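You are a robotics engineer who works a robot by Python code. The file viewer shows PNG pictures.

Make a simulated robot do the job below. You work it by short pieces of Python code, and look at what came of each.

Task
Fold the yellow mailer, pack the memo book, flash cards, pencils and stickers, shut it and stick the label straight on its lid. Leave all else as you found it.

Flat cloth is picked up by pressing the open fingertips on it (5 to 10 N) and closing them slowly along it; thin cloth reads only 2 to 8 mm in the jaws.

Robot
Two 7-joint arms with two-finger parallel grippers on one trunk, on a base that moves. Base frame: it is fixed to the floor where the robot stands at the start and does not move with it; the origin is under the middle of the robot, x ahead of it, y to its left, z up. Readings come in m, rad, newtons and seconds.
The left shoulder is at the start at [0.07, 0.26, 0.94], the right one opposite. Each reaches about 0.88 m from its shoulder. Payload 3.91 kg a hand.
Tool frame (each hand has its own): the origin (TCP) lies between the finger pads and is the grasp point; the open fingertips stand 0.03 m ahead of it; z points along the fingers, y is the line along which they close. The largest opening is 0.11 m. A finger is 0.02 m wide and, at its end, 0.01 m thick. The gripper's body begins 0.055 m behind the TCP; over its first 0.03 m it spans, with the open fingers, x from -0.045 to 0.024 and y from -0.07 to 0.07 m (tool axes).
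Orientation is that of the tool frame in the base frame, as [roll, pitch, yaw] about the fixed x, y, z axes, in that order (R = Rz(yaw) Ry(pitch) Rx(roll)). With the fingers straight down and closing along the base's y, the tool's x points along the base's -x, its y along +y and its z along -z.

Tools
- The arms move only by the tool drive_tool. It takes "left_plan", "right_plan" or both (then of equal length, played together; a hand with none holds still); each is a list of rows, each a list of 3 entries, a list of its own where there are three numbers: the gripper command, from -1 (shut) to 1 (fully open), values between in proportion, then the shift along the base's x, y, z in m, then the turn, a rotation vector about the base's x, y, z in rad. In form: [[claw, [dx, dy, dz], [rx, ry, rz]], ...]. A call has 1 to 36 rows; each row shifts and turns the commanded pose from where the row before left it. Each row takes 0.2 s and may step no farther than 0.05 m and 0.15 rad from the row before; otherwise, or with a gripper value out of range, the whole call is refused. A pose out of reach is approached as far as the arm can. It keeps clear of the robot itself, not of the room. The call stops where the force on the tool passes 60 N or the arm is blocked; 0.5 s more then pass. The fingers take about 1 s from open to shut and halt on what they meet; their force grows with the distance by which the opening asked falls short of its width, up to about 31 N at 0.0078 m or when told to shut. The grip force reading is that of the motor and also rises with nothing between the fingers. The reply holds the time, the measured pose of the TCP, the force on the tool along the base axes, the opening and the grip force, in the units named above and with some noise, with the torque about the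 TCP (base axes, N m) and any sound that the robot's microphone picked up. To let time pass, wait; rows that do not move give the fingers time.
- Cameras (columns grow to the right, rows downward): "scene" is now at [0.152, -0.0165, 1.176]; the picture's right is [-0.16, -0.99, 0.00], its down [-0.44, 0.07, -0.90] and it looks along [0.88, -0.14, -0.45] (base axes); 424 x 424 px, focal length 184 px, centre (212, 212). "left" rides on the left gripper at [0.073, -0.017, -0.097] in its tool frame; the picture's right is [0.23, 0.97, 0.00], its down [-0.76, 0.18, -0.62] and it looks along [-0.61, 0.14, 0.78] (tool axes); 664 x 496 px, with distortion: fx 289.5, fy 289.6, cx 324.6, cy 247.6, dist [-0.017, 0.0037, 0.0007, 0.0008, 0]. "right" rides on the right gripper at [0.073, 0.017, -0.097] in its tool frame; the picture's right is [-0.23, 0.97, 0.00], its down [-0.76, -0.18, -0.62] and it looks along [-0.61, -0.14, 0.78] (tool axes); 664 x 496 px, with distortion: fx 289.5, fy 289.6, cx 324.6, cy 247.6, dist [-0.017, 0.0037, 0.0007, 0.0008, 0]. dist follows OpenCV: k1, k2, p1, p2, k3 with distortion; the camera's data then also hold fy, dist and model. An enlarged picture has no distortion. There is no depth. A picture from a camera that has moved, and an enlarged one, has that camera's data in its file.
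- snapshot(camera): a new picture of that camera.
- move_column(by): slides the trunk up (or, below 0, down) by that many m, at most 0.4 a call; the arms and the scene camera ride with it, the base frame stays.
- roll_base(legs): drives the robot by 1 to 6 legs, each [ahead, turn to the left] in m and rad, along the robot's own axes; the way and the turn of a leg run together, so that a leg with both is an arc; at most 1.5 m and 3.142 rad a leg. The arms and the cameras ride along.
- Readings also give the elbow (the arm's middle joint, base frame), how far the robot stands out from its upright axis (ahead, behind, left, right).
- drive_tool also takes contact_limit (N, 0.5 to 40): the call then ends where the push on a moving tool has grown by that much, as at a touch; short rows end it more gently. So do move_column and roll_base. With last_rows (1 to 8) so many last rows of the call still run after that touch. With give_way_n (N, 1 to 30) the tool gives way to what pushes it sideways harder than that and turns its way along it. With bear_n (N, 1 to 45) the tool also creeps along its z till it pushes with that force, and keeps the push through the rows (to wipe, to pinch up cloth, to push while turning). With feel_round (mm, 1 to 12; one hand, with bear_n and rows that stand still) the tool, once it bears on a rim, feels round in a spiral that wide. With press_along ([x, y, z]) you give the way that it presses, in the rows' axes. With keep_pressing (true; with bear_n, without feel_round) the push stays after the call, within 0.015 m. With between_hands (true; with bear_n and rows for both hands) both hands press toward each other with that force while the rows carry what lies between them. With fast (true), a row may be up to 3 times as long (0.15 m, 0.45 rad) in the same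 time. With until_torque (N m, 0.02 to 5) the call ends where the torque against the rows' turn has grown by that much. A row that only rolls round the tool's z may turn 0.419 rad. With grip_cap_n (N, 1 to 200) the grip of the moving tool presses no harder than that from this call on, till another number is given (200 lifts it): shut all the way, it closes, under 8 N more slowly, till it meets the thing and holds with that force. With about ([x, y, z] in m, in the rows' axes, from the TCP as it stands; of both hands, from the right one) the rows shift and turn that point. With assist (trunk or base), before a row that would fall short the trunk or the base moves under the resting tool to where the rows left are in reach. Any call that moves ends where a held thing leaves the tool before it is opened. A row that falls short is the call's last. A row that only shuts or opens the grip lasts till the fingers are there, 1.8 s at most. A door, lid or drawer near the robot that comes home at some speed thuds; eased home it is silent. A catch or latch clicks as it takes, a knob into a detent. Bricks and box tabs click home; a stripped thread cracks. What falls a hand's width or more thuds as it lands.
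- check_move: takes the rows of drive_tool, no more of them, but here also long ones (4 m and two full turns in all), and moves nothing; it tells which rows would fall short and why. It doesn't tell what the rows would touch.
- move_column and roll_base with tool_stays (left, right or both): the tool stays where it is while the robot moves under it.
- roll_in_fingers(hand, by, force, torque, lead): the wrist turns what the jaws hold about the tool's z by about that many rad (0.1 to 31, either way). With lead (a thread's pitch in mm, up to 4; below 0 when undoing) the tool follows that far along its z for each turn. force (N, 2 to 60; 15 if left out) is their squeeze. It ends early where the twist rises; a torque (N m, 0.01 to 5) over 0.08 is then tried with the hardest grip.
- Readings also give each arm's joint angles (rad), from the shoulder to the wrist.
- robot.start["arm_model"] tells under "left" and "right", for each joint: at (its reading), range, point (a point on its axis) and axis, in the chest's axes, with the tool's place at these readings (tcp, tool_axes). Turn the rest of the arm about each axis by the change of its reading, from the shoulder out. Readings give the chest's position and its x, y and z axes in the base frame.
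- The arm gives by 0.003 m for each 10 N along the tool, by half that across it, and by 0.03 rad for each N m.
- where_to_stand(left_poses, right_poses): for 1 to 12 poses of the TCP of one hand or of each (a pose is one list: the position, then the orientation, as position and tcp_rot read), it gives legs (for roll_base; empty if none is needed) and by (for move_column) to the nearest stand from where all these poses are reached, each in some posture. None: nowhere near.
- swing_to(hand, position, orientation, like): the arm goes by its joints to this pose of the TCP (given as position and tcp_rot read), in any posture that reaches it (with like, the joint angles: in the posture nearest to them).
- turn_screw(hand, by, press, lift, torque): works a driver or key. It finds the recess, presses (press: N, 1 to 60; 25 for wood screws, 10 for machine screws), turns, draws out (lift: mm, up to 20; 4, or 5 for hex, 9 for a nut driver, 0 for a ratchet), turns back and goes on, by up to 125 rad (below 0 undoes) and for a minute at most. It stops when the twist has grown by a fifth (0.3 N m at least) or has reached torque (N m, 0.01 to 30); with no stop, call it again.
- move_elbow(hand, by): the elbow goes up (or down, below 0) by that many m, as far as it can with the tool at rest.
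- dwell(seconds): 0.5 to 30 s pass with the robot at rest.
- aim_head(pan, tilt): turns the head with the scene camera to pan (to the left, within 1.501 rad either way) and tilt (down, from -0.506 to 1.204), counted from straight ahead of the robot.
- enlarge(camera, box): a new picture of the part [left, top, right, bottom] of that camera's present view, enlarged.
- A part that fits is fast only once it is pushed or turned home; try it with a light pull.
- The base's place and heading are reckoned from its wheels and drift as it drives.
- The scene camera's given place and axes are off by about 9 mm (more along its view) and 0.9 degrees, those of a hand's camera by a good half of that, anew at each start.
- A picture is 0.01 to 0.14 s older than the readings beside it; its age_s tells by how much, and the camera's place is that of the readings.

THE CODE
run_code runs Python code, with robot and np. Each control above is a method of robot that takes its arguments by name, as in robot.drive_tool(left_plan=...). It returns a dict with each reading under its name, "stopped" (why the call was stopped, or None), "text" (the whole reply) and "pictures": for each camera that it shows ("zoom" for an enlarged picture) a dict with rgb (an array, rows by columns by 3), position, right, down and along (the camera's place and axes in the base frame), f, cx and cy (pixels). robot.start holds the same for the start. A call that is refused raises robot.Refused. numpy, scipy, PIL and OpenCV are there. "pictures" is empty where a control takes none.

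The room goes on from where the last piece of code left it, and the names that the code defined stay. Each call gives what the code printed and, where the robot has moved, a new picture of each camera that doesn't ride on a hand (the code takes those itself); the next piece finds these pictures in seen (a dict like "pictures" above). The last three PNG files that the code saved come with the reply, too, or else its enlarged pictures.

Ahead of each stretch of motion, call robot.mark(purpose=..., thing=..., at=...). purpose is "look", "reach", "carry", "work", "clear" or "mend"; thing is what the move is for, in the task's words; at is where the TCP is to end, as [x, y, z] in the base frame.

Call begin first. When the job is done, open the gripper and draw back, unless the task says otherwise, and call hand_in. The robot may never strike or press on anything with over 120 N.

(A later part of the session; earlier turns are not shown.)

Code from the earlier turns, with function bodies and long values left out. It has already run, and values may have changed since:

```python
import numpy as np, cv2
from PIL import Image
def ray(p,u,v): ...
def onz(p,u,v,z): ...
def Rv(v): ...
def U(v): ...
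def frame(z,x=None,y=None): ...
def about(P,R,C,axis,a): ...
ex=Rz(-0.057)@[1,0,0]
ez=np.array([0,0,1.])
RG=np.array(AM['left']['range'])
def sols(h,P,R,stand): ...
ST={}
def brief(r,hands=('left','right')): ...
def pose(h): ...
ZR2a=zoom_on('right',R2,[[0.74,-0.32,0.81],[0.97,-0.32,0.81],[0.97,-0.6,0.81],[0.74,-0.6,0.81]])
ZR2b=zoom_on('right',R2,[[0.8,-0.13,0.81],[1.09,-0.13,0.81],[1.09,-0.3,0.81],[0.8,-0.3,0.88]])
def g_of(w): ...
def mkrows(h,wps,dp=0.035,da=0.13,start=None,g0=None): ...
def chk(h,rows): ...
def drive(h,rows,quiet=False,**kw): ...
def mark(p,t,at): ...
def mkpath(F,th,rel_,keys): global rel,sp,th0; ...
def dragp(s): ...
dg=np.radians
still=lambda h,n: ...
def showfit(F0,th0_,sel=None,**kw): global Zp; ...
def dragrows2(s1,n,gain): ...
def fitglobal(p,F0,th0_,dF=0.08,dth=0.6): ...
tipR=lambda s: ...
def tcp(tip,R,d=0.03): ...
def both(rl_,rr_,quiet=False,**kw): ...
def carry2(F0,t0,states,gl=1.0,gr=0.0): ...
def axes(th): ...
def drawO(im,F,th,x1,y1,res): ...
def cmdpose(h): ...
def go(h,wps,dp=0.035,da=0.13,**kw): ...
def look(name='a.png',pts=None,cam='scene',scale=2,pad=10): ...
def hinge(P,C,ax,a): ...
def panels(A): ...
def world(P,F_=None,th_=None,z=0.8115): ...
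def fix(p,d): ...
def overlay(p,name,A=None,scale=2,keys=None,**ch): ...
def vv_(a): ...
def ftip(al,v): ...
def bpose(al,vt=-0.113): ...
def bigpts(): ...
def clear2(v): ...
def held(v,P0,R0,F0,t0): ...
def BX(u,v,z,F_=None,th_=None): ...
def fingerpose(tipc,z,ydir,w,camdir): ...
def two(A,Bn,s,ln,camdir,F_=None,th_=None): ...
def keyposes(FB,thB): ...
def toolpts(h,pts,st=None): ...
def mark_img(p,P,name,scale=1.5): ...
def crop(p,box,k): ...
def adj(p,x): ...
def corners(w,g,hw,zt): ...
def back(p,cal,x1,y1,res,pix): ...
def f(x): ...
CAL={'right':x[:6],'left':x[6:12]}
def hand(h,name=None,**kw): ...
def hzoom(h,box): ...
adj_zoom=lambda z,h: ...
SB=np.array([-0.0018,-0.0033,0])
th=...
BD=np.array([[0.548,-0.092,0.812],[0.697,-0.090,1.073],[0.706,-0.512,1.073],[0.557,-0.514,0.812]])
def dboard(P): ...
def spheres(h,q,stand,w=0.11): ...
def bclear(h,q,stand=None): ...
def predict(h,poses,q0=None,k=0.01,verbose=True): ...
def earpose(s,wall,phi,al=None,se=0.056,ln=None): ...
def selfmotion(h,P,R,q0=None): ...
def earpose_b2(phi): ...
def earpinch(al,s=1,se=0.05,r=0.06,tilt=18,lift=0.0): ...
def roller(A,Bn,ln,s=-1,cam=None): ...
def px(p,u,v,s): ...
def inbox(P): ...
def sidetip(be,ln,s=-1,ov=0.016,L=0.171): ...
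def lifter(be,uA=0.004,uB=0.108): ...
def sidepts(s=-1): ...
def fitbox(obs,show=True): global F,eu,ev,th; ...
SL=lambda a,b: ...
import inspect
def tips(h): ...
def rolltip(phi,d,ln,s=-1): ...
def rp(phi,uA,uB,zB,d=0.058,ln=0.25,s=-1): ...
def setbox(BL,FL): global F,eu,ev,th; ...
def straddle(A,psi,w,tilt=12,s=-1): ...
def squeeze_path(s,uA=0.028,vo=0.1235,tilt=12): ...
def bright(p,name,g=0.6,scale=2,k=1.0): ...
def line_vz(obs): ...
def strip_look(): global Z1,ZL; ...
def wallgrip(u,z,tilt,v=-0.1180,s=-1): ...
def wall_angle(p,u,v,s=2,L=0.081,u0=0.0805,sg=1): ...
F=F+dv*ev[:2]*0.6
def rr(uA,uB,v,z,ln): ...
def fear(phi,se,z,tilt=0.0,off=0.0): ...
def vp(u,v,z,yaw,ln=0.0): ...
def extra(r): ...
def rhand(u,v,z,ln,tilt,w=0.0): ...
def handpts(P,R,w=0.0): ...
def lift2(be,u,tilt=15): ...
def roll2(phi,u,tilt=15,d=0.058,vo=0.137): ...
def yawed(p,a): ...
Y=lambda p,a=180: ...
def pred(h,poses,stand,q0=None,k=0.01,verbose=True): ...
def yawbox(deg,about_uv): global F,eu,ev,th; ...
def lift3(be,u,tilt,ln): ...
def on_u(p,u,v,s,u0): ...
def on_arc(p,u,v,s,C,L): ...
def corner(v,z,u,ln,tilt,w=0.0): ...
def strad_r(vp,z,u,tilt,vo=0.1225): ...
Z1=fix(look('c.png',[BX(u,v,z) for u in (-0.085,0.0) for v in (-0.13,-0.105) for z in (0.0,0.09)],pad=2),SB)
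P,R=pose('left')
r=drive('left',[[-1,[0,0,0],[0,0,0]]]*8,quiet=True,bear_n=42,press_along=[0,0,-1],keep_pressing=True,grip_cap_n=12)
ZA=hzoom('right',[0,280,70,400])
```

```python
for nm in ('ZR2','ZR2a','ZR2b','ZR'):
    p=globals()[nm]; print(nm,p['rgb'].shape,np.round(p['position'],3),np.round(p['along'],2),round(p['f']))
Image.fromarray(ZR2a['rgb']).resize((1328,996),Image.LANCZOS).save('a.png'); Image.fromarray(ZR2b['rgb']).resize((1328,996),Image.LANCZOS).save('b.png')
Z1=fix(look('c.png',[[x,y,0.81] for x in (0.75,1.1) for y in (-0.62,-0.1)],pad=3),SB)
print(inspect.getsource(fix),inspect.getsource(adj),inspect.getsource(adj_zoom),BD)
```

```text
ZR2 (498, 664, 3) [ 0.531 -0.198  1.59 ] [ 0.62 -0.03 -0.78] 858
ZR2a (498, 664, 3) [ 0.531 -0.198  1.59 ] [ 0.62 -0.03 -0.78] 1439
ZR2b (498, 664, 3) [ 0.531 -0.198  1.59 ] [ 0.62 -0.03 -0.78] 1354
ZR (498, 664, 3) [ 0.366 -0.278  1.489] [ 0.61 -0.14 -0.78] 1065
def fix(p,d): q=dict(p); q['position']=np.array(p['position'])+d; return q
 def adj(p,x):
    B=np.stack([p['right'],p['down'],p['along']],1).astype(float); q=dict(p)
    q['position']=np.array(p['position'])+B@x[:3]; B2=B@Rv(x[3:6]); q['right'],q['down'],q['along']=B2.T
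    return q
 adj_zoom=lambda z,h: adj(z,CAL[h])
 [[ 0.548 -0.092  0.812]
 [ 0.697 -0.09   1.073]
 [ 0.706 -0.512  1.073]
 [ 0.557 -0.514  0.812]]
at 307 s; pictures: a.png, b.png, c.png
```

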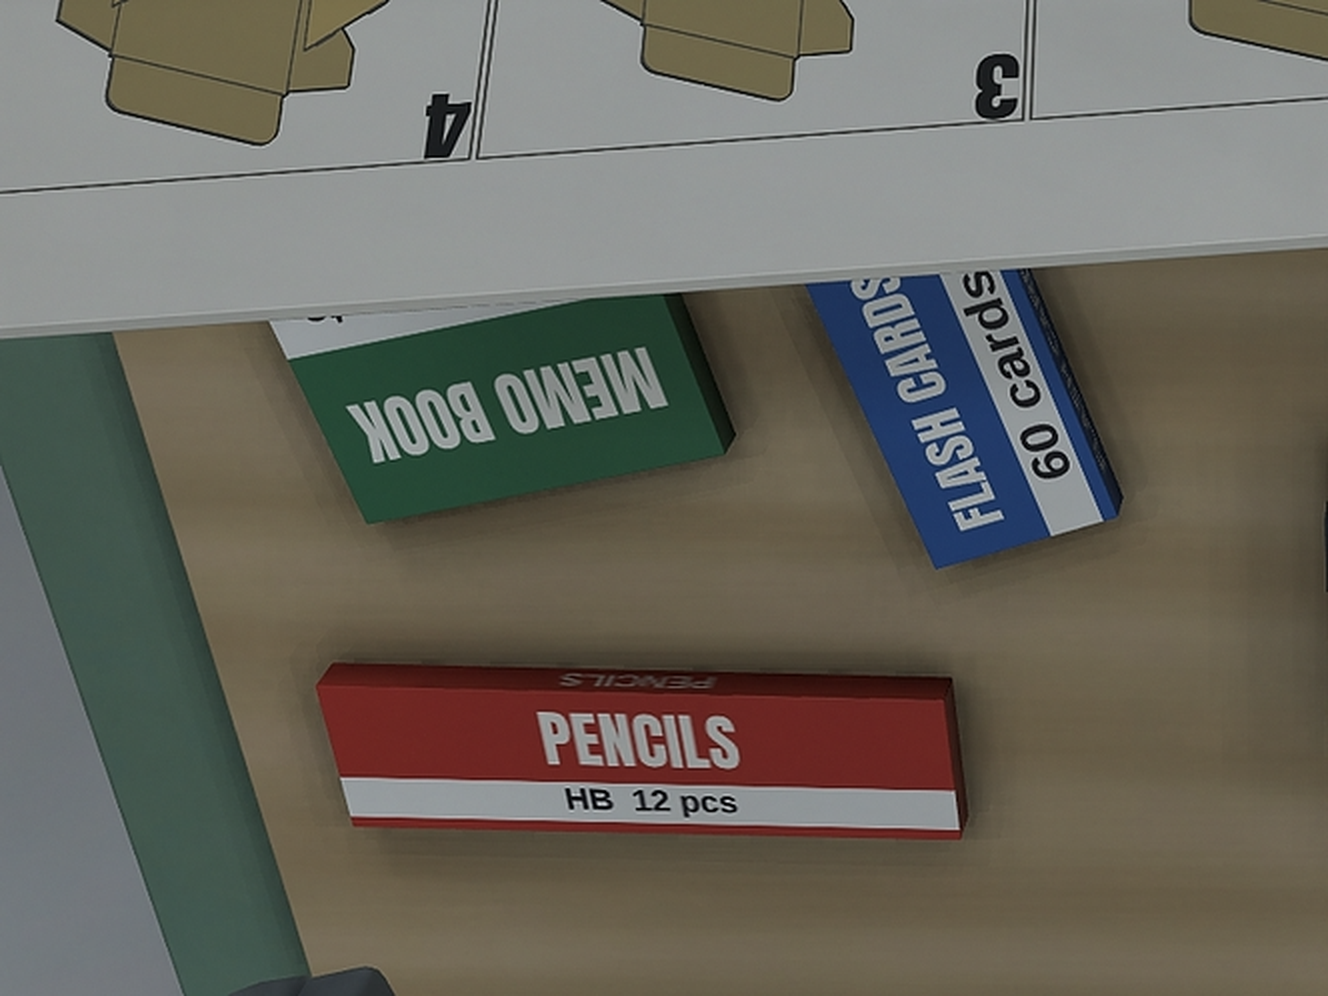

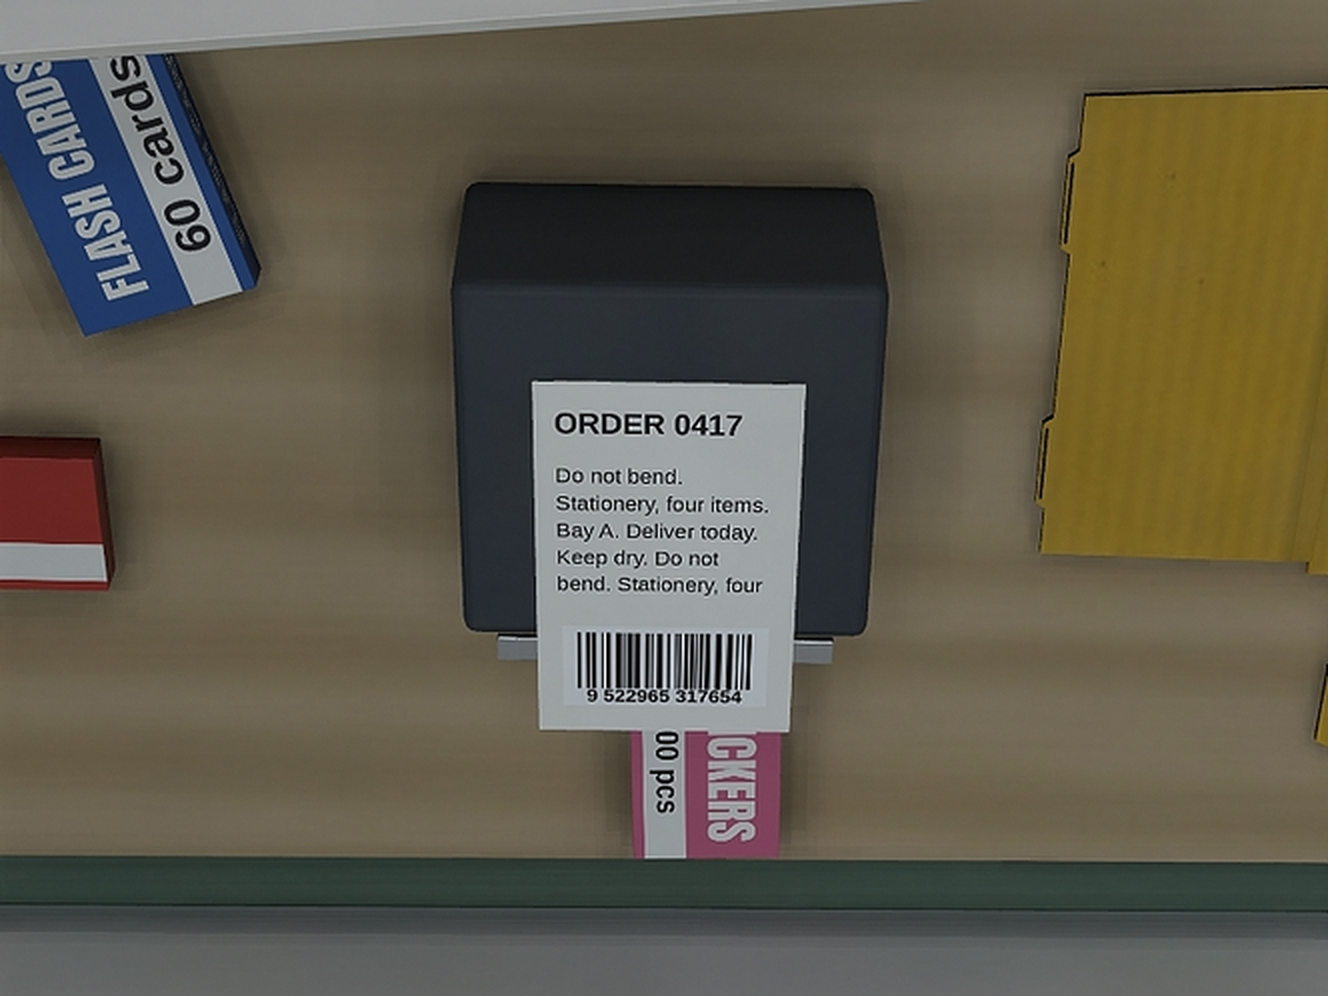

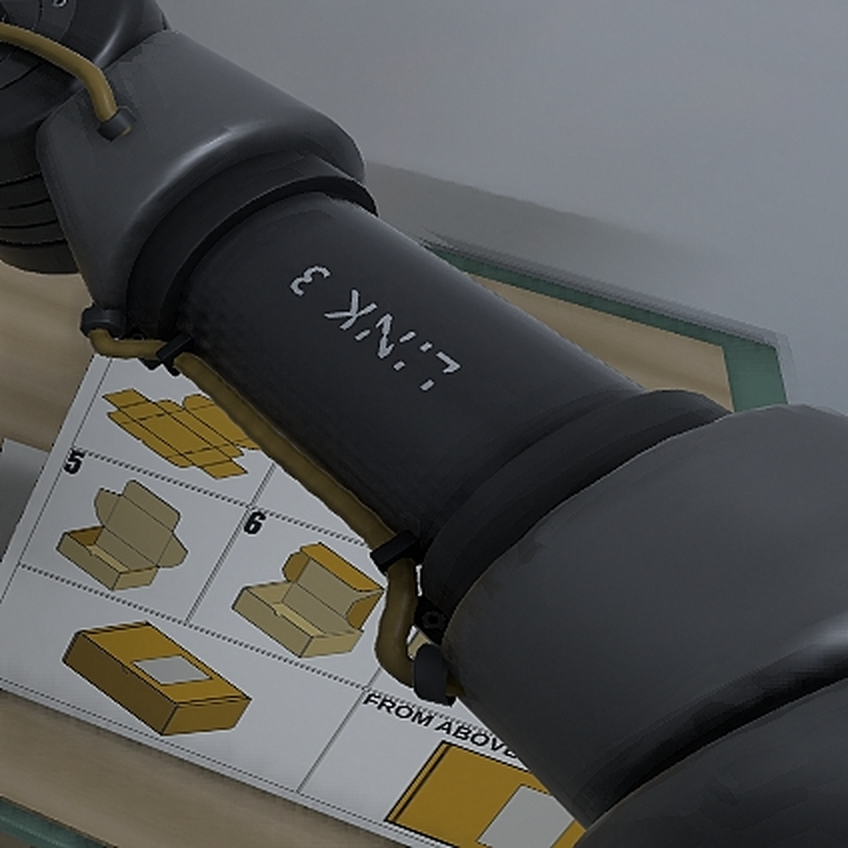

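```python
A_=adj(ZR2a,CAL['right']); B_=adj(ZR2b,CAL['right'])
def height(p,top,bot,s=2,z0=0.809):
    Pb=onz(*px(p,*bot,s),z0); o,d=ray(*px(p,*top,s)); t=((Pb-o)[:2]@d[:2])/(d[:2]@d[:2]); return o[2]+t*d[2]-z0,Pb
print('memo h',height(A_,(724,455),(736,436))); print('cards h',height(A_,(1116,517),(1123,497))); print('pencil h',height(A_,(317,686),(332,664)),height(A_,(945,699),(951,679)))
print('disp h',height(B_,(453,290),(468,184)))
for nm,p,pts,z in (('memo',A_,[(368,523),(724,455),(665,295),(270,320)],0.827),('cards',A_,[(937,569),(1116,517),(1010,270),(806,284)],0.829),('pencils',A_,[(317,686),(945,699),(961,838),(353,826)],0.827),('stick',B_,[(633,857),(779,857),(632,732),(780,732)],0.827),('label',B_,[(532,381),(806,384),(790,731),(540,729)],0.880),('disp',B_,[(453,290),(887,292),(866,634),(465,630),(498,637),(832,640),(832,662),(498,658)],0.878),('bench',A_,[(113,335),(310,975)],0.809),('back',B_,[(0,856),(1328,862)],0.809)):
    Q=np.array([onz(*px(p,*q,2),z)[:2] for q in pts]); print(nm,np.round(Q,3).tolist(),np.round(np.linalg.norm(Q-np.roll(Q,-1,0),axis=1),3))
```

```text
memo h (np.float64(0.013773814411344176), array([ 0.8296, -0.4386,  0.809 ]))
cards h (np.float64(0.014004315405240608), array([ 0.8524, -0.3344,  0.809 ]))
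pencil h (np.float64(0.013739143915221574), array([ 0.8912, -0.5714,  0.809 ])) (np.float64(0.012517443568370035), array([ 0.905 , -0.3928,  0.809 ]))
disp h (np.float64(0.07566026711820084), array([ 0.8299, -0.2703,  0.809 ]))
memo [[0.842, -0.54], [0.828, -0.437], [0.784, -0.443], [0.786, -0.548]] [0.103 0.044 0.105 0.057]
cards [[0.862, -0.385], [0.85, -0.334], [0.782, -0.351], [0.783, -0.405]] [0.053 0.07  0.054 0.082]
pencils [[0.889, -0.569], [0.902, -0.391], [0.947, -0.395], [0.934, -0.573]] [0.179 0.045 0.179 0.045]
stick [[1.058, -0.236], [1.061, -0.186], [1.009, -0.233], [1.011, -0.185]] [0.05  0.07  0.049 0.07 ]
label [[0.86, -0.251], [0.864, -0.175], [0.978, -0.182], [0.973, -0.258]] [0.076 0.114 0.076 0.114]
disp [[0.833, -0.271], [0.839, -0.152], [0.946, -0.159], [0.939, -0.278], [0.941, -0.268], [0.948, -0.169], [0.955, -0.169], [0.949, -0.269]] [0.119 0.107 0.12  0.01  0.1   0.008 0.1   0.116]
bench [[0.793, -0.6], [0.995, -0.612]] [0.202 0.202]
back [[1.059, -0.456], [1.086, 0.005]] [0.462 0.462]
at 307 s; pictures: none, as the robot has not moved
```

```python
def down(yaw,ln=0.0,d=None):
    """fingers down, camera toward the horizontal direction yaw (deg); leaning by ln (deg) so the fingers point toward d"""
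    x=np.array([np.cos(dg(yaw)),np.sin(dg(yaw)),0]); R_=frame(-ez,x=x)
    if ln: R_=Rv(U(np.cross(-ez,np.array(d,float)))*dg(ln))@R_
    return R_
def best(h,P,R,st,fam=True):
    Q,pts=sols(h,P,R,st)
    if len(Q)==0: return None
    k=Q[:,2]<-0.3 if fam else np.ones(len(Q),bool)
    if not k.any(): return None
    Q=Q[k]; m=np.minimum(Q-RG[:,0],RG[:,1]-Q).min(1); idx=np.argsort(-m)[:max(1,len(m)*2//3):max(1,len(m)//14)]
    sc=[(min(m[j],bclear(h,Q[j],st)[0]*8),j) for j in idx]; s_,j=max(sc); return s_,Q[j],bclear(h,Q[j],st)[0]
IT={'memo':((0.802,-0.495,0.842),98),'cards':((0.815,-0.37,0.842),13),'pencils':((0.92,-0.483,0.842),86),'stick':((1.03,-0.21,0.842),3)}
for st in [(0.19,0.035,dg(35),1.354),(0.19,0.035,dg(50),1.354),(0.19,0.035,dg(50),1.28),(0.19,0.035,dg(62),1.3),(0.19,-0.05,dg(50),1.354),(0.19,-0.05,dg(50),1.28)]:
    print(np.round(st,2))
    for k,(P,yw) in list(IT.items())+[('box u',((0.65,0.27,0.845),86)),('box v',((0.65,0.175,0.845),-4))]:
        out=[]
        for y2 in (yw,yw+180):
            b=best('right',np.array(P),down(y2),st); out.append('--' if b is None else '%.2f bc %.3f %s'%(b[0],b[2],np.round(b[1],1)))
        print('   ',k,out)
```

```text
[0.19 0.04 0.61 1.35]
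    memo ['0.18 bc 0.023 [ 0.7  1.4 -1.9  1.  -0.4  0.4 -2.8]', '0.29 bc 0.036 [ 0.1  1.4 -0.9  0.9 -0.7  0.3  0. ]']
    cards ['0.42 bc 0.053 [ 0.5  1.4 -1.3  1.3 -0.8  0.1 -1.3]', '0.42 bc 0.053 [ 0.5  1.4 -1.3  1.3 -0.8  0.1  1.8]']
    pencils ['--', '--']
    stick ['--', '--']
    box u ['0.45 bc 0.130 [ 1.3  0.  -2.1  1.2 -1.  -0.1 -1.2]', '0.45 bc 0.132 [ 1.3  0.  -2.1  1.2 -1.  -0.1  1.9]']
    box v ['0.46 bc 0.094 [ 1.3  0.3 -2.1  1.6 -1.  -0.2  0.4]', '0.32 bc 0.120 [ 1.4  0.2 -2.2  1.6 -0.9 -0.2 -2.7]']
[0.19 0.04 0.87 1.35]
    memo ['0.15 bc 0.019 [ 2.5  2.1 -2.3  0.4 -1.2 -0.2  2.3]', '0.11 bc 0.014 [ 2.5  2.1 -2.2  0.4 -1.2 -0.3 -0.9]']
    cards ['0.28 bc 0.035 [ 0.5  1.6 -2.   1.3 -0.1  0.2 -0.9]', '0.28 bc 0.035 [-0.3  1.6 -1.1  1.3 -0.1  0.2  2.2]']
    pencils ['--', '--']
    stick ['0.11 bc 0.054 [ 0.9  1.  -2.5  0.2 -0.1  1.  -0.4]', '--']
    box u ['0.48 bc 0.166 [ 1.3  0.4 -2.1  1.6 -1.  -0.2 -1. ]', '0.47 bc 0.155 [ 1.3  0.4 -2.   1.5 -1.  -0.2  2.1]']
    box v ['0.47 bc 0.123 [ 1.3  0.6 -2.1  1.8 -0.9 -0.4  0.5]', '0.40 bc 0.135 [ 1.3  0.6 -2.2  1.8 -0.9 -0.4 -2.6]']
[0.19 0.04 0.87 1.28]
    memo ['0.18 bc 0.023 [ 1.9  2.1 -2.3  0.9 -1.1  0.1  2.8]', '0.20 bc 0.028 [ 1.8  2.  -2.4  1.  -1.   0.2 -0.2]']
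    cards ['0.36 bc 0.045 [ 1.1  1.8 -2.2  1.5 -0.6  0.2 -1.2]', '0.36 bc 0.047 [ 1.2  1.9 -2.2  1.5 -0.6  0.1  1.9]']
    pencils ['0.44 bc 0.055 [ 0.   1.4 -1.7  0.6  0.   0.9 -2.2]', '0.44 bc 0.055 [ 0.1  1.4 -1.7  0.6  0.1  0.9  1. ]']
    stick ['0.44 bc 0.057 [ 1.2  1.1 -2.1  0.5 -0.9  0.7 -1.1]', '0.45 bc 0.058 [ 1.2  1.1 -2.1  0.5 -0.9  0.7  2.1]']
    box u ['0.44 bc 0.159 [ 1.5  0.4 -2.1  1.7 -1.  -0.2 -0.9]', '0.41 bc 0.163 [ 1.5  0.4 -2.2  1.7 -1.  -0.1  2.2]']
    box v ['0.37 bc 0.130 [ 1.5  0.6 -2.2  2.  -1.  -0.3  0.7]', '0.42 bc 0.123 [ 1.5  0.6 -2.1  2.  -1.  -0.3 -2.4]']
[0.19 0.04 1.08 1.3 ]
    memo ['0.09 bc 0.011 [-0.9  1.2 -1.8  0.5  1.1  0.2 -1.5]', '0.22 bc 0.028 [ 2.   2.2 -2.3  0.4 -1.2  0.2 -0.7]']
    cards ['0.27 bc 0.040 [ 1.8  2.3 -2.3  1.3 -1.   0.  -1.6]', '0.27 bc 0.037 [ 1.8  2.3 -2.3  1.3 -1.   0.   1.5]']
    pencils ['--', '--']
    stick ['0.61 bc 0.092 [ 0.7  1.4 -1.9  0.6 -0.5  0.7 -0.8]', '0.62 bc 0.092 [ 0.7  1.4 -1.9  0.7 -0.5  0.7  2.3]']
    box u ['0.45 bc 0.180 [ 1.4  0.7 -2.1  1.9 -1.  -0.3 -0.9]', '0.45 bc 0.180 [ 1.4  0.7 -2.1  1.9 -1.  -0.3  2.3]']
    box v ['0.38 bc 0.150 [ 1.4  0.9 -2.2  2.1 -1.  -0.5  0.7]', '0.38 bc 0.140 [ 1.3  0.9 -2.1  2.1 -1.  -0.5 -2.4]']
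[ 0.19 -0.05  0.87  1.35]
    memo ['0.14 bc 0.017 [ 2.3  2.2 -2.4  1.1 -1.2 -0.2  2.9]', '0.13 bc 0.016 [-0.4  1.6 -1.3  1.3  0.1  0.3  0.8]']
    cards ['0.06 bc 0.008 [ 2.5  2.2 -2.5  1.4 -1.3 -0.5 -1.6]', '0.37 bc 0.046 [ 0.4  1.6 -1.6  1.5 -0.3  0.   2.2]']
    pencils ['0.69 bc 0.096 [ 0.4  1.4 -1.9  0.7 -0.2  0.7 -2.2]', '0.68 bc 0.097 [ 0.4  1.4 -1.8  0.7 -0.2  0.7  0.8]']
    stick ['0.27 bc 0.062 [ 1.   0.9 -2.3  0.3 -0.6  0.8 -0.7]', '0.26 bc 0.064 [ 1.   0.9 -2.3  0.3 -0.6  0.8  2.4]']
    box u ['0.49 bc 0.141 [ 1.3  0.2 -2.1  1.2 -1.  -0.  -1.1]', '0.49 bc 0.141 [ 1.3  0.2 -2.1  1.2 -1.  -0.   2. ]']
    box v ['0.49 bc 0.106 [ 1.3  0.4 -2.1  1.6 -1.  -0.2  0.5]', '0.40 bc 0.116 [ 1.3  0.4 -2.1  1.6 -0.9 -0.2 -2.6]']
[ 0.19 -0.05  0.87  1.28]
    memo ['0.21 bc 0.026 [ 1.   1.8 -2.2  1.5 -0.4  0.2 -2.7]', '0.26 bc 0.032 [ 1.3  1.9 -2.3  1.4 -0.6  0.2  0.3]']
    cards ['0.40 bc 0.050 [ 1.1  1.8 -2.   1.7 -0.7  0.  -1. ]', '0.40 bc 0.050 [ 1.1  1.8 -2.   1.7 -0.7  0.   2.1]']
    pencils ['0.55 bc 0.101 [-0.6  1.6 -0.6  1.  -0.4  0.6 -2.4]', '0.79 bc 0.099 [-0.3  1.6 -0.9  1.  -0.4  0.6  0.7]']
    stick ['0.51 bc 0.070 [ 1.3  1.1 -2.1  0.6 -1.   0.5 -1. ]', '0.49 bc 0.071 [ 1.3  1.1 -2.1  0.6 -0.9  0.5  2.2]']
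    box u ['0.45 bc 0.136 [ 1.5  0.2 -2.1  1.4 -1.   0.  -1. ]', '0.45 bc 0.136 [ 1.5  0.2 -2.1  1.4 -1.   0.   2.2]']
    box v ['0.40 bc 0.095 [ 1.5  0.5 -2.   1.8 -1.1 -0.2  0.7]', '0.40 bc 0.095 [ 1.5  0.5 -2.   1.8 -1.1 -0.2 -2.5]']
at 307 s; pictures: none, as the robot has not moved
```

```python
def pick_pose(k,yaw,lean_y=0,tilt=0):
    P,yw=IT[k]; R_=down(yaw)
    if lean_y: R_=Rv(R_[:,1]*dg(lean_y))@R_
    if tilt: R_=Rv(R_[:,0]*dg(tilt))@R_
    return tcp([P[0],P[1],0.813],R_),R_
for st in [(0.19,0.035,dg(40),1.30),(0.19,0.035,dg(46),1.29),(0.19,0.035,dg(46),1.25)]:
    print(np.round(st,2))
    for k,yaw,ly,tl_ in (('memo',278,0,0),('memo',278,0,4),('memo',278,12,4),('memo',278,-10,4),('cards',13,-8,0),('cards',193,8,0),('pencils',266,12,0),('stick',183,-6,0),('stick',3,8,0)):
        P,R_=pick_pose(k,yaw,ly,tl_); b=best('right',P,R_,st); print('   ',k,yaw,ly,tl_,np.round(R_[:,2],2),'--' if b is None else '%.2f bc %.3f %s'%(b[0],b[2],np.round(b[1],1)))
```

```text
[0.19 0.04 0.7  1.3 ]
    memo 278 0 0 [-0. -0. -1.] 0.19 bc 0.024 [ 1.1  1.6 -2.2  1.2 -0.5  0.4  0.3]
    memo 278 0 4 [ 0.07  0.01 -1.  ] 0.07 bc 0.009 [ 2.3  2.  -2.5  1.  -1.2 -0.1 -0.3]
    memo 278 12 4 [ 0.1  -0.2  -0.98] 0.08 bc 0.010 [ 1.1  1.7 -2.2  1.4 -0.5  0.   0.4]
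    memo 278 -10 4 [ 0.04  0.18 -0.98] 0.03 bc 0.006 [ 2.6  2.  -2.5  0.5 -1.4 -0.1 -0.7]
    cards 13 -8 0 [-0.14 -0.03 -0.99] 0.58 bc 0.074 [ 1.2  1.5 -2.   1.3 -0.9  0.2 -1.2]
    cards 193 8 0 [-0.14 -0.03 -0.99] 0.56 bc 0.073 [ 0.9  1.5 -1.7  1.3 -0.9  0.2  1.9]
    pencils 266 12 0 [-0.01 -0.21 -0.98] 0.38 bc 0.047 [ 1.   1.2 -2.1  0.6 -0.7  0.5  0.5]
    stick 183 -6 0 [ 0.1   0.01 -0.99] 0.41 bc 0.055 [ 1.3  0.9 -2.2  0.5 -0.8  0.5  2.1]
    stick 3 8 0 [ 0.14  0.01 -0.99] 0.47 bc 0.059 [ 1.3  1.  -2.1  0.6 -0.8  0.4 -1. ]
[0.19 0.04 0.8  1.29]
    memo 278 0 0 [-0. -0. -1.] 0.17 bc 0.023 [ 2.1  2.  -2.4  0.9 -1.1  0.1 -0.3]
    memo 278 0 4 [ 0.07  0.01 -1.  ] 0.16 bc 0.020 [ 1.9  2.  -2.4  1.1 -0.9  0.1 -0.2]
    memo 278 12 4 [ 0.1  -0.2  -0.98] 0.13 bc 0.016 [ 1.7  2.  -2.4  1.3 -0.8 -0.1  0.1]
    memo 278 -10 4 [ 0.04  0.18 -0.98] 0.10 bc 0.013 [ 2.3  2.  -2.4  0.5 -1.3  0.1 -0.7]
    cards 13 -8 0 [-0.14 -0.03 -0.99] 0.62 bc 0.078 [ 0.8  1.7 -1.8  1.4 -0.7  0.3 -1.2]
    cards 193 8 0 [-0.14 -0.03 -0.99] 0.62 bc 0.078 [ 0.7  1.7 -1.7  1.4 -0.7  0.3  2. ]
    pencils 266 12 0 [-0.01 -0.21 -0.98] 0.47 bc 0.063 [ 0.9  1.4 -2.1  0.7 -0.6  0.5  0.6]
    stick 183 -6 0 [ 0.1   0.01 -0.99] 0.52 bc 0.065 [ 1.2  1.1 -2.   0.7 -0.8  0.4  2.1]
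    stick 3 8 0 [ 0.14  0.01 -0.99] 0.50 bc 0.063 [ 1.2  1.2 -1.9  0.8 -0.8  0.3 -1. ]
[0.19 0.04 0.8  1.25]
    memo 278 0 0 [-0. -0. -1.] 0.26 bc 0.033 [ 1.3  1.9 -2.2  1.2 -0.7  0.4  0.1]
    memo 278 0 4 [ 0.07  0.01 -1.  ] 0.15 bc 0.019 [ 1.4  2.  -2.2  1.2 -0.8  0.3  0.1]
    memo 278 12 4 [ 0.1  -0.2  -0.98] 0.12 bc 0.015 [ 1.4  2.  -2.2  1.4 -0.8 -0.   0.2]
    memo 278 -10 4 [ 0.04  0.18 -0.98] 0.15 bc 0.019 [ 1.6  1.9 -2.3  1.  -0.8  0.5 -0.1]
    cards 13 -8 0 [-0.14 -0.03 -0.99] 0.60 bc 0.075 [ 0.4  1.7 -1.4  1.5 -0.7  0.3 -1.2]
    cards 193 8 0 [-0.14 -0.03 -0.99] 0.60 bc 0.075 [ 0.4  1.7 -1.4  1.5 -0.7  0.3  2. ]
    pencils 266 12 0 [-0.01 -0.21 -0.98] 0.38 bc 0.048 [ 1.1  1.5 -2.2  0.8 -0.8  0.5  0.4]
    stick 183 -6 0 [ 0.1   0.01 -0.99] 0.46 bc 0.057 [ 1.4  1.2 -2.1  0.8 -0.9  0.3  2.1]
    stick 3 8 0 [ 0.14  0.01 -0.99] 0.42 bc 0.053 [ 1.4  1.3 -2.   0.9 -0.9  0.2 -1. ]
at 307 s; pictures: none, as the robot has not moved
```

```python
def scan(h,P,R,st,n=9):
    Q,pts=sols(h,P,R,st); k=Q[:,2]<-0.3; Q=Q[k]; pts=pts[k]; o=np.argsort(Q[:,0])
    for j in o[::max(1,len(o)//n)]: print('     ',np.round(Q[j],2),'elbow',np.round(pts[j,0],2),bclear(h,Q[j],st))
for st in [(0.19,0.035,dg(42),1.30),(0.19,0.035,dg(25),1.30),(0.19,-0.08,dg(42),1.32)]:
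    print(np.round(st,2)); scan('right',*pick_pose('memo',278,0,-4),st)
```

```text
[0.19 0.04 0.73 1.3 ]
      [-1.1   1.69 -0.53  1.13  0.01  0.54  0.7 ] elbow [ 0.7  -0.37  1.29] (0.021, 12)
      [-0.88  1.66 -0.64  1.13 -0.13  0.53  0.6 ] elbow [ 0.69 -0.37  1.29] (0.025, 12)
      [-0.47  1.62 -0.93  1.12 -0.26  0.52  0.5 ] elbow [ 0.68 -0.38  1.29] (0.03, 12)
      [ 0.49  1.61 -1.77  1.11 -0.39  0.5   0.4 ] elbow [ 0.67 -0.39  1.28] (0.036, 12)
      [ 1.01  1.61 -2.24  1.1  -0.46  0.49  0.35] elbow [ 0.67 -0.4   1.28] (0.038, 12)
      [ 2.55  1.97 -2.55  0.72 -1.36 -0.23 -0.5 ] elbow [ 0.61 -0.41  1.18] (0.017, 8)
      [ 2.59  1.99 -2.49  0.69 -1.39 -0.3  -0.54] elbow [ 0.61 -0.41  1.17] (0.013, 8)
      [ 2.61  2.   -2.46  0.68 -1.4  -0.35 -0.57] elbow [ 0.61 -0.41  1.17] (0.011, 8)
      [ 2.64  2.02 -2.41  0.66 -1.42 -0.42 -0.6 ] elbow [ 0.61 -0.41  1.16] (0.007, 8)
      [ 2.67  2.04 -2.34  0.64 -1.44 -0.5  -0.64] elbow [ 0.61 -0.4   1.16] (0.003, 8)
      [ 2.69  2.05 -2.3   0.63 -1.45 -0.55 -0.66] elbow [ 0.61 -0.4   1.15] (-0.0, 8)
      [ 2.72  2.07 -2.24  0.61 -1.46 -0.63 -0.7 ] elbow [ 0.61 -0.4   1.15] (-0.005, 8)
[0.19 0.04 0.44 1.3 ]
      [ 0.5   1.13 -0.36  0.62 -1.42 -0.4  -0.48] elbow [ 0.6  -0.43  1.16] (0.008, 8)
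      [ 0.54  1.15 -0.5   0.65 -1.39 -0.3  -0.42] elbow [ 0.61 -0.43  1.17] (0.013, 8)
      [ 0.58  1.18 -0.66  0.69 -1.36 -0.2  -0.37] elbow [ 0.61 -0.43  1.18] (0.017, 8)
      [ 0.64  1.2  -0.83  0.72 -1.31 -0.1  -0.31] elbow [ 0.61 -0.44  1.19] (0.022, 8)
      [ 0.7   1.22 -0.99  0.76 -1.27 -0.02 -0.25] elbow [ 0.61 -0.44  1.19] (0.026, 8)
      [ 0.76  1.24 -1.13  0.79 -1.23  0.05 -0.2 ] elbow [ 0.61 -0.44  1.2 ] (0.029, 8)
      [ 0.88  1.26 -1.39  0.84 -1.15  0.15 -0.11] elbow [ 0.62 -0.44  1.21] (0.033, 8)
      [ 0.98  1.27 -1.57  0.88 -1.09  0.21 -0.05] elbow [ 0.62 -0.44  1.22] (0.037, 8)
      [ 1.14  1.27 -1.86  0.93 -0.98  0.3   0.05] elbow [ 0.62 -0.44  1.23] (0.039, 9)
      [ 1.26  1.27 -2.07  0.96 -0.9   0.35  0.12] elbow [ 0.63 -0.44  1.24] (0.04, 9)
      [ 1.37  1.25 -2.29  0.99 -0.8   0.4   0.21] elbow [ 0.63 -0.43  1.25] (0.041, 9)
      [ 1.49  1.23 -2.52  1.03 -0.68  0.45  0.31] elbow [ 0.64 -0.43  1.26] (0.042, 9)
[ 0.19 -0.08  0.73  1.32]
      [-1.11  1.78 -0.31  1.43 -0.19  0.28  0.75] elbow [ 0.72 -0.45  1.32] (0.036, 12)
      [-0.93  1.68 -0.3   1.42 -0.4   0.25  0.61] elbow [ 0.7  -0.48  1.32] (0.041, 12)
      [-0.89  1.67 -0.31  1.42 -0.43  0.25  0.6 ] elbow [ 0.7  -0.48  1.31] (0.042, 12)
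      [-0.74  1.63 -0.4   1.41 -0.5   0.23  0.55] elbow [ 0.69 -0.49  1.31] (0.044, 12)
      [-0.17  1.59 -0.89  1.4  -0.58  0.21  0.5 ] elbow [ 0.68 -0.5   1.3 ] (0.046, 12)
      [ 0.47  1.59 -1.5   1.39 -0.61  0.2   0.48] elbow [ 0.68 -0.5   1.3 ] (0.047, 12)
      [ 1.57  1.6  -2.55  1.39 -0.66  0.18  0.45] elbow [ 0.67 -0.5   1.29] (0.049, 12)
at 307 s; pictures: none, as the robot has not moved
```

```python
PLa,RLa=pose('left'); PRa,RRa=pose('right'); C0=BX(0,0,0); sh=np.array([0.04,-0.006,0])
def mv(P,R): 
    P1,R1=about(P,R,C0,ez,dg(4.0)); return P1+sh,R1
PLb,RLb=mv(PLa,RLa); PRb,RRb=mv(PRa,RRa)
def seq(Pa,Ra,Pb,Rb,up):
    rows=[[-1,[0,0,up/2],[0,0,0]]]*2
    rows+=mkrows('left',[(Pb,Rb,-1,4)],start=(Pa,Ra),g0=-1)
    rows+=[[-1,[0,0,-0.002],[0,0,0]]]
    return rows
rl_=seq(PLa,RLa,PLb,RLb,0.0145); rr_=seq(PRa,RRa,PRb,RRb,0.0115)
t=both(rl_,rr_,check=True)
if 'short' not in t:
    mark('carry','mailer',PRb); r=both(rl_,rr_); extra(r)
    F=F+sh[:2]; th+=dg(4.0); eu,ev=axes(th); print(F,np.degrees(th),tips('left'),tips('right'))
    if not r['stopped']:
        PL,RL=pose('left'); PR,RR=pose('right'); g=g_of(0.032)
        WLr=[(PL,RL,g,1),(PL-0.085*RL[:,2],RL,g,3),(np.array([0.52,0.42,1.07]),down(-3,12,ex),g,5)]
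        WRr=[(PR,RR,g,1),(PR-0.085*RR[:,2],RR,g,3),(np.array([0.60,0.04,1.13]),down(-30,10,ex),g_of(0.06),7)]
        rl_=mkrows('left',WLr,dp=0.04); rr_=mkrows('right',WRr,dp=0.04); t=both(rl_,rr_,check=True)
        if 'short' not in t:
            mark('clear','mailer',WRr[-1][0]); r=both(rl_,rr_,grip_cap_n=200); extra(r)
            Z1=fix(look('a.png',[BX(u,v,z) for u in (-0.11,0.11) for v in (-0.19,0.19) for z in (0.0,0.3)],pad=2),SB); overlay(Z1,'b.png')
```

```text
check both 7 every row is in reach
t=308.2 stopped=None
 left p=[0.6415 0.3524 0.8571] e=[ 3.141 -0.433 -0.03 ] F=[-1.8, 2.0, 17.3] T=[-0.01, 0.89, -0.09] open=0.0097 gf=12.0
   q=[ 1.19  0.36 -1.86  1.4  -0.68 -0.5  -1.12] elbow=[0.38 0.51 1.21]
 right p=[0.6353 0.1126 0.8604] e=[ 3.141 -0.435 -0.056] F=[-1.7, 0.9, 1.8] T=[0.21, 0.6, 0.11] open=0.0094 gf=11.0
   q=[ 1.32 -0.   -2.19  1.56 -1.17 -0.62  0.53] elbow=[ 0.64 -0.03  1.25]
 chest z 1.354 base [0.1464, 0.0182, 0.387] | left joints allow a turn about the tool's z of: [2.269, -5.934] | right joints allow a turn about the tool's z of: [2.618, -3.665]
[]
[0.6486 0.2305] -183.4035261532618 [array([ 0.002 , -0.1309,  0.0189]), array([ 0.0015, -0.1122,  0.0189])] [array([-0.0063,  0.1093,  0.0222]), array([-0.0064,  0.1277,  0.0222])]
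check both 11 every row is in reach
t=312.9 stopped=None
 left p=[0.5231 0.4193 1.0618] e=[-3.134 -0.231 -0.052] F=[-0.5, 0.5, -0.5] T=[-0.01, -0.01, 0.01] open=0.0313 gf=0.1
   q=[ 1.62  0.68 -1.78  2.05 -1.26 -0.23 -0.66] elbow=[0.32 0.61 1.36]
 right p=[0.6014 0.0381 1.1248] e=[-3.063 -0.175 -0.538] F=[0.7, -0.2, 0.4] T=[-0.02, -0.01, 0.0] open=0.0602 gf=0.1
   q=[ 1.99  0.28 -2.    2.27 -1.23 -0.01  1.28] elbow=[ 0.66 -0.14  1.49]
 chest z 1.354 base [0.1464, 0.0181, 0.387] | left joints allow a turn about the tool's z of: [2.269, -3.665] | right joints allow a turn about the tool's z of: [1.745, -4.189]
[]
at 313 s; pictures: scene, a.png, b.png
```

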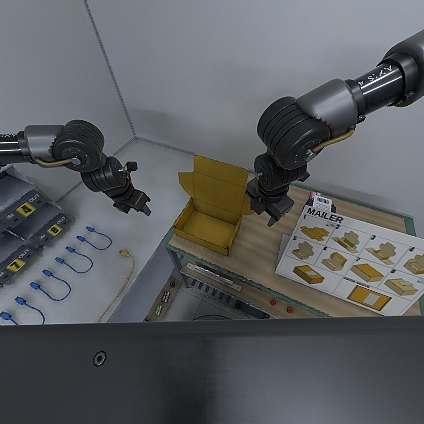

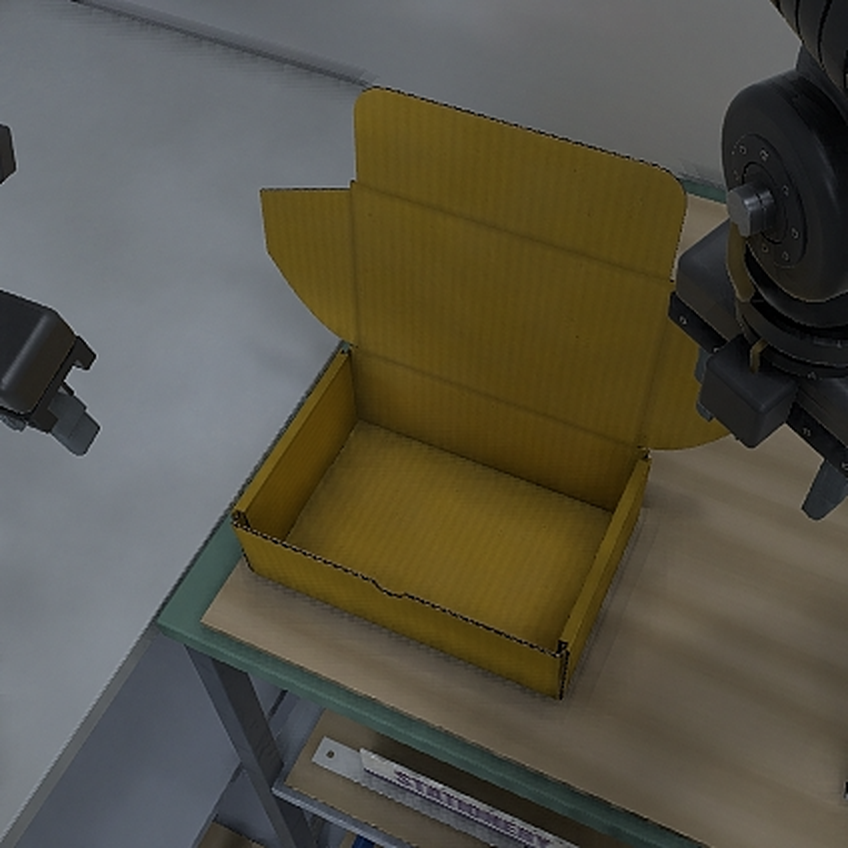

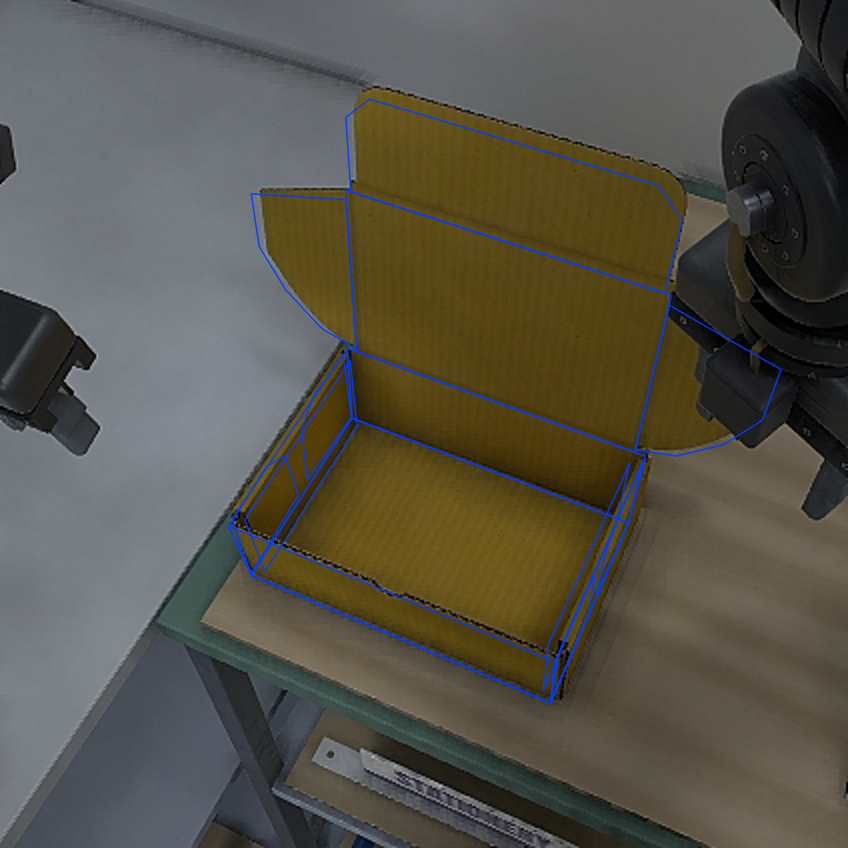

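```python
def setframe(h_extra=None): pass
Rm=down(278); W=[(np.array([0.69,-0.16,1.165]),down(-52,4,ex),g_of(0.085)),(np.array([0.805,-0.495,1.15]),Rm,g_of(0.1))]
predict('right',W); rows=mkrows('right',W,dp=0.045); t=chk('right',rows)
if 'short' not in t:
    mark('reach','memo book',W[-1][0]); r=drive('right',rows)
    r=robot.roll_base(legs=[[0.047,0.35]],tool_stays='right'); brief(r)
    if not r['stopped']:
        r=robot.move_column(by=-0.05,tool_stays='right'); brief(r)
    print(bclear('right',ST['right_joint angles']))
    pr=adj(robot.snapshot(camera='right')['pictures']['right'],CAL['right']); bright(pr,'a.png',g=0.8,scale=2)
```

```text
0 err 0.000 [ 1.99  0.27 -2.01  2.27 -1.22 -0.01  1.28] elbow [ 0.66 -0.13  1.49] board (0.164, 23)
1 err 0.000 [ 2.21  0.92 -2.19  2.2  -1.28  0.17  0.92] elbow [ 0.61 -0.38  1.49] board (0.142, 20)
2 err 0.000 [ 2.27  1.2  -2.54  1.06 -1.42  0.35  0.02] elbow [ 0.57 -0.47  1.43] board (0.136, 21)
least board clearance (0.132, 21)
check right 13 : every row is in reach
t=316.1 stopped=None
 right p=[ 0.8052 -0.4941  1.1512] e=[ 3.136  0.002 -1.427] F=[0.5, 0.4, -0.5] T=[0.0, -0.01, -0.03] open=0.0994 gf=0.1
   q=[ 2.27  1.19 -2.54  1.05 -1.43  0.36  0.01] elbow=[ 0.57 -0.46  1.43]
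 chest z 1.352 base [0.1464, 0.0181, 0.387] | right joints allow a turn about the tool's z of: [2.967, -2.967]
t=317.6 stopped=None
 left p=[0.515  0.4283 1.0604] e=[-3.137 -0.231 -0.031] F=[0.7, -1.3, -0.3] T=[0.01, 0.0, -0.03] open=0.0313 gf=0.0
   q=[ 1.62  0.68 -1.78  2.06 -1.26 -0.23 -0.66] elbow=[0.32 0.61 1.36]
 right p=[ 0.8044 -0.495   1.1501] e=[ 3.137  0.002 -1.433] F=[0.0, 0.5, -0.2] T=[0.01, -0.01, 0.0] open=0.0994 gf=0.0
   q=[ 2.32  1.24 -2.55  1.07 -1.46  0.32  0.  ] elbow=[ 0.57 -0.46  1.43]
 chest z 1.352 base [0.1531, 0.0221, 0.408] | cut short: leg 1
t=318.3 stopped=None
 left p=[0.5159 0.4276 1.06  ] e=[-3.137 -0.231 -0.031] F=[-0.6, 0.2, -0.8] T=[-0.02, 0.03, -0.01] open=0.0313 gf=0.0
   q=[ 1.62  0.68 -1.78  2.05 -1.26 -0.23 -0.67] elbow=[0.31 0.61 1.36]
 right p=[ 0.8045 -0.4952  1.1497] e=[ 3.135  0.002 -1.433] F=[-0.3, 0.4, -0.7] T=[0.01, -0.01, 0.02] open=0.0994 gf=0.1
   q=[ 2.32  1.24 -2.55  1.07 -1.46  0.32  0.  ] elbow=[ 0.57 -0.47  1.43]
 chest z 1.352 base [0.1531, 0.0221, 0.408] | right hand out of reach, approached as far as the arm can: row 1
(0.136, 21)
at 318 s; pictures: scene, a.png
```

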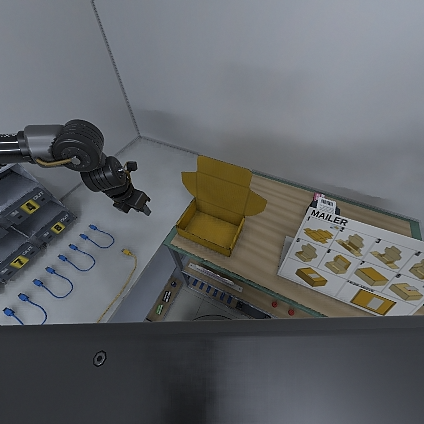

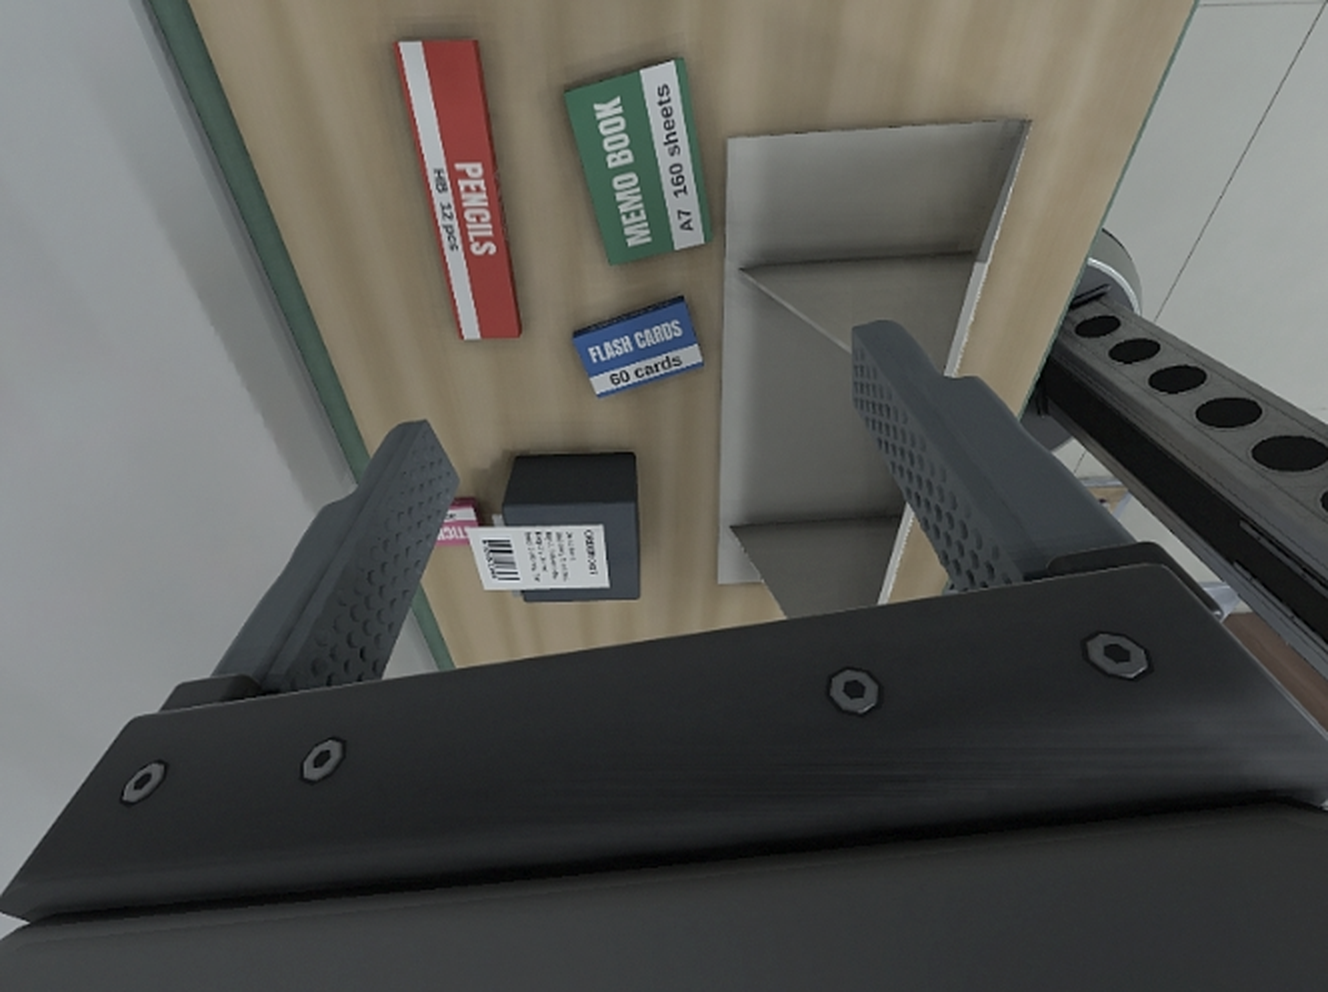

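```python
ZM=hzoom('right',[185,10,385,210]); bright(ZM,'a.png',g=0.8,scale=2)
ZD=hzoom('right',[205,215,335,315]); bright(ZD,'b.png',g=0.7,scale=2)
print(np.round(ZM['position'],3))
```

```text
[ 0.795 -0.568  1.241]
at 318 s; pictures: a.png, b.png
```

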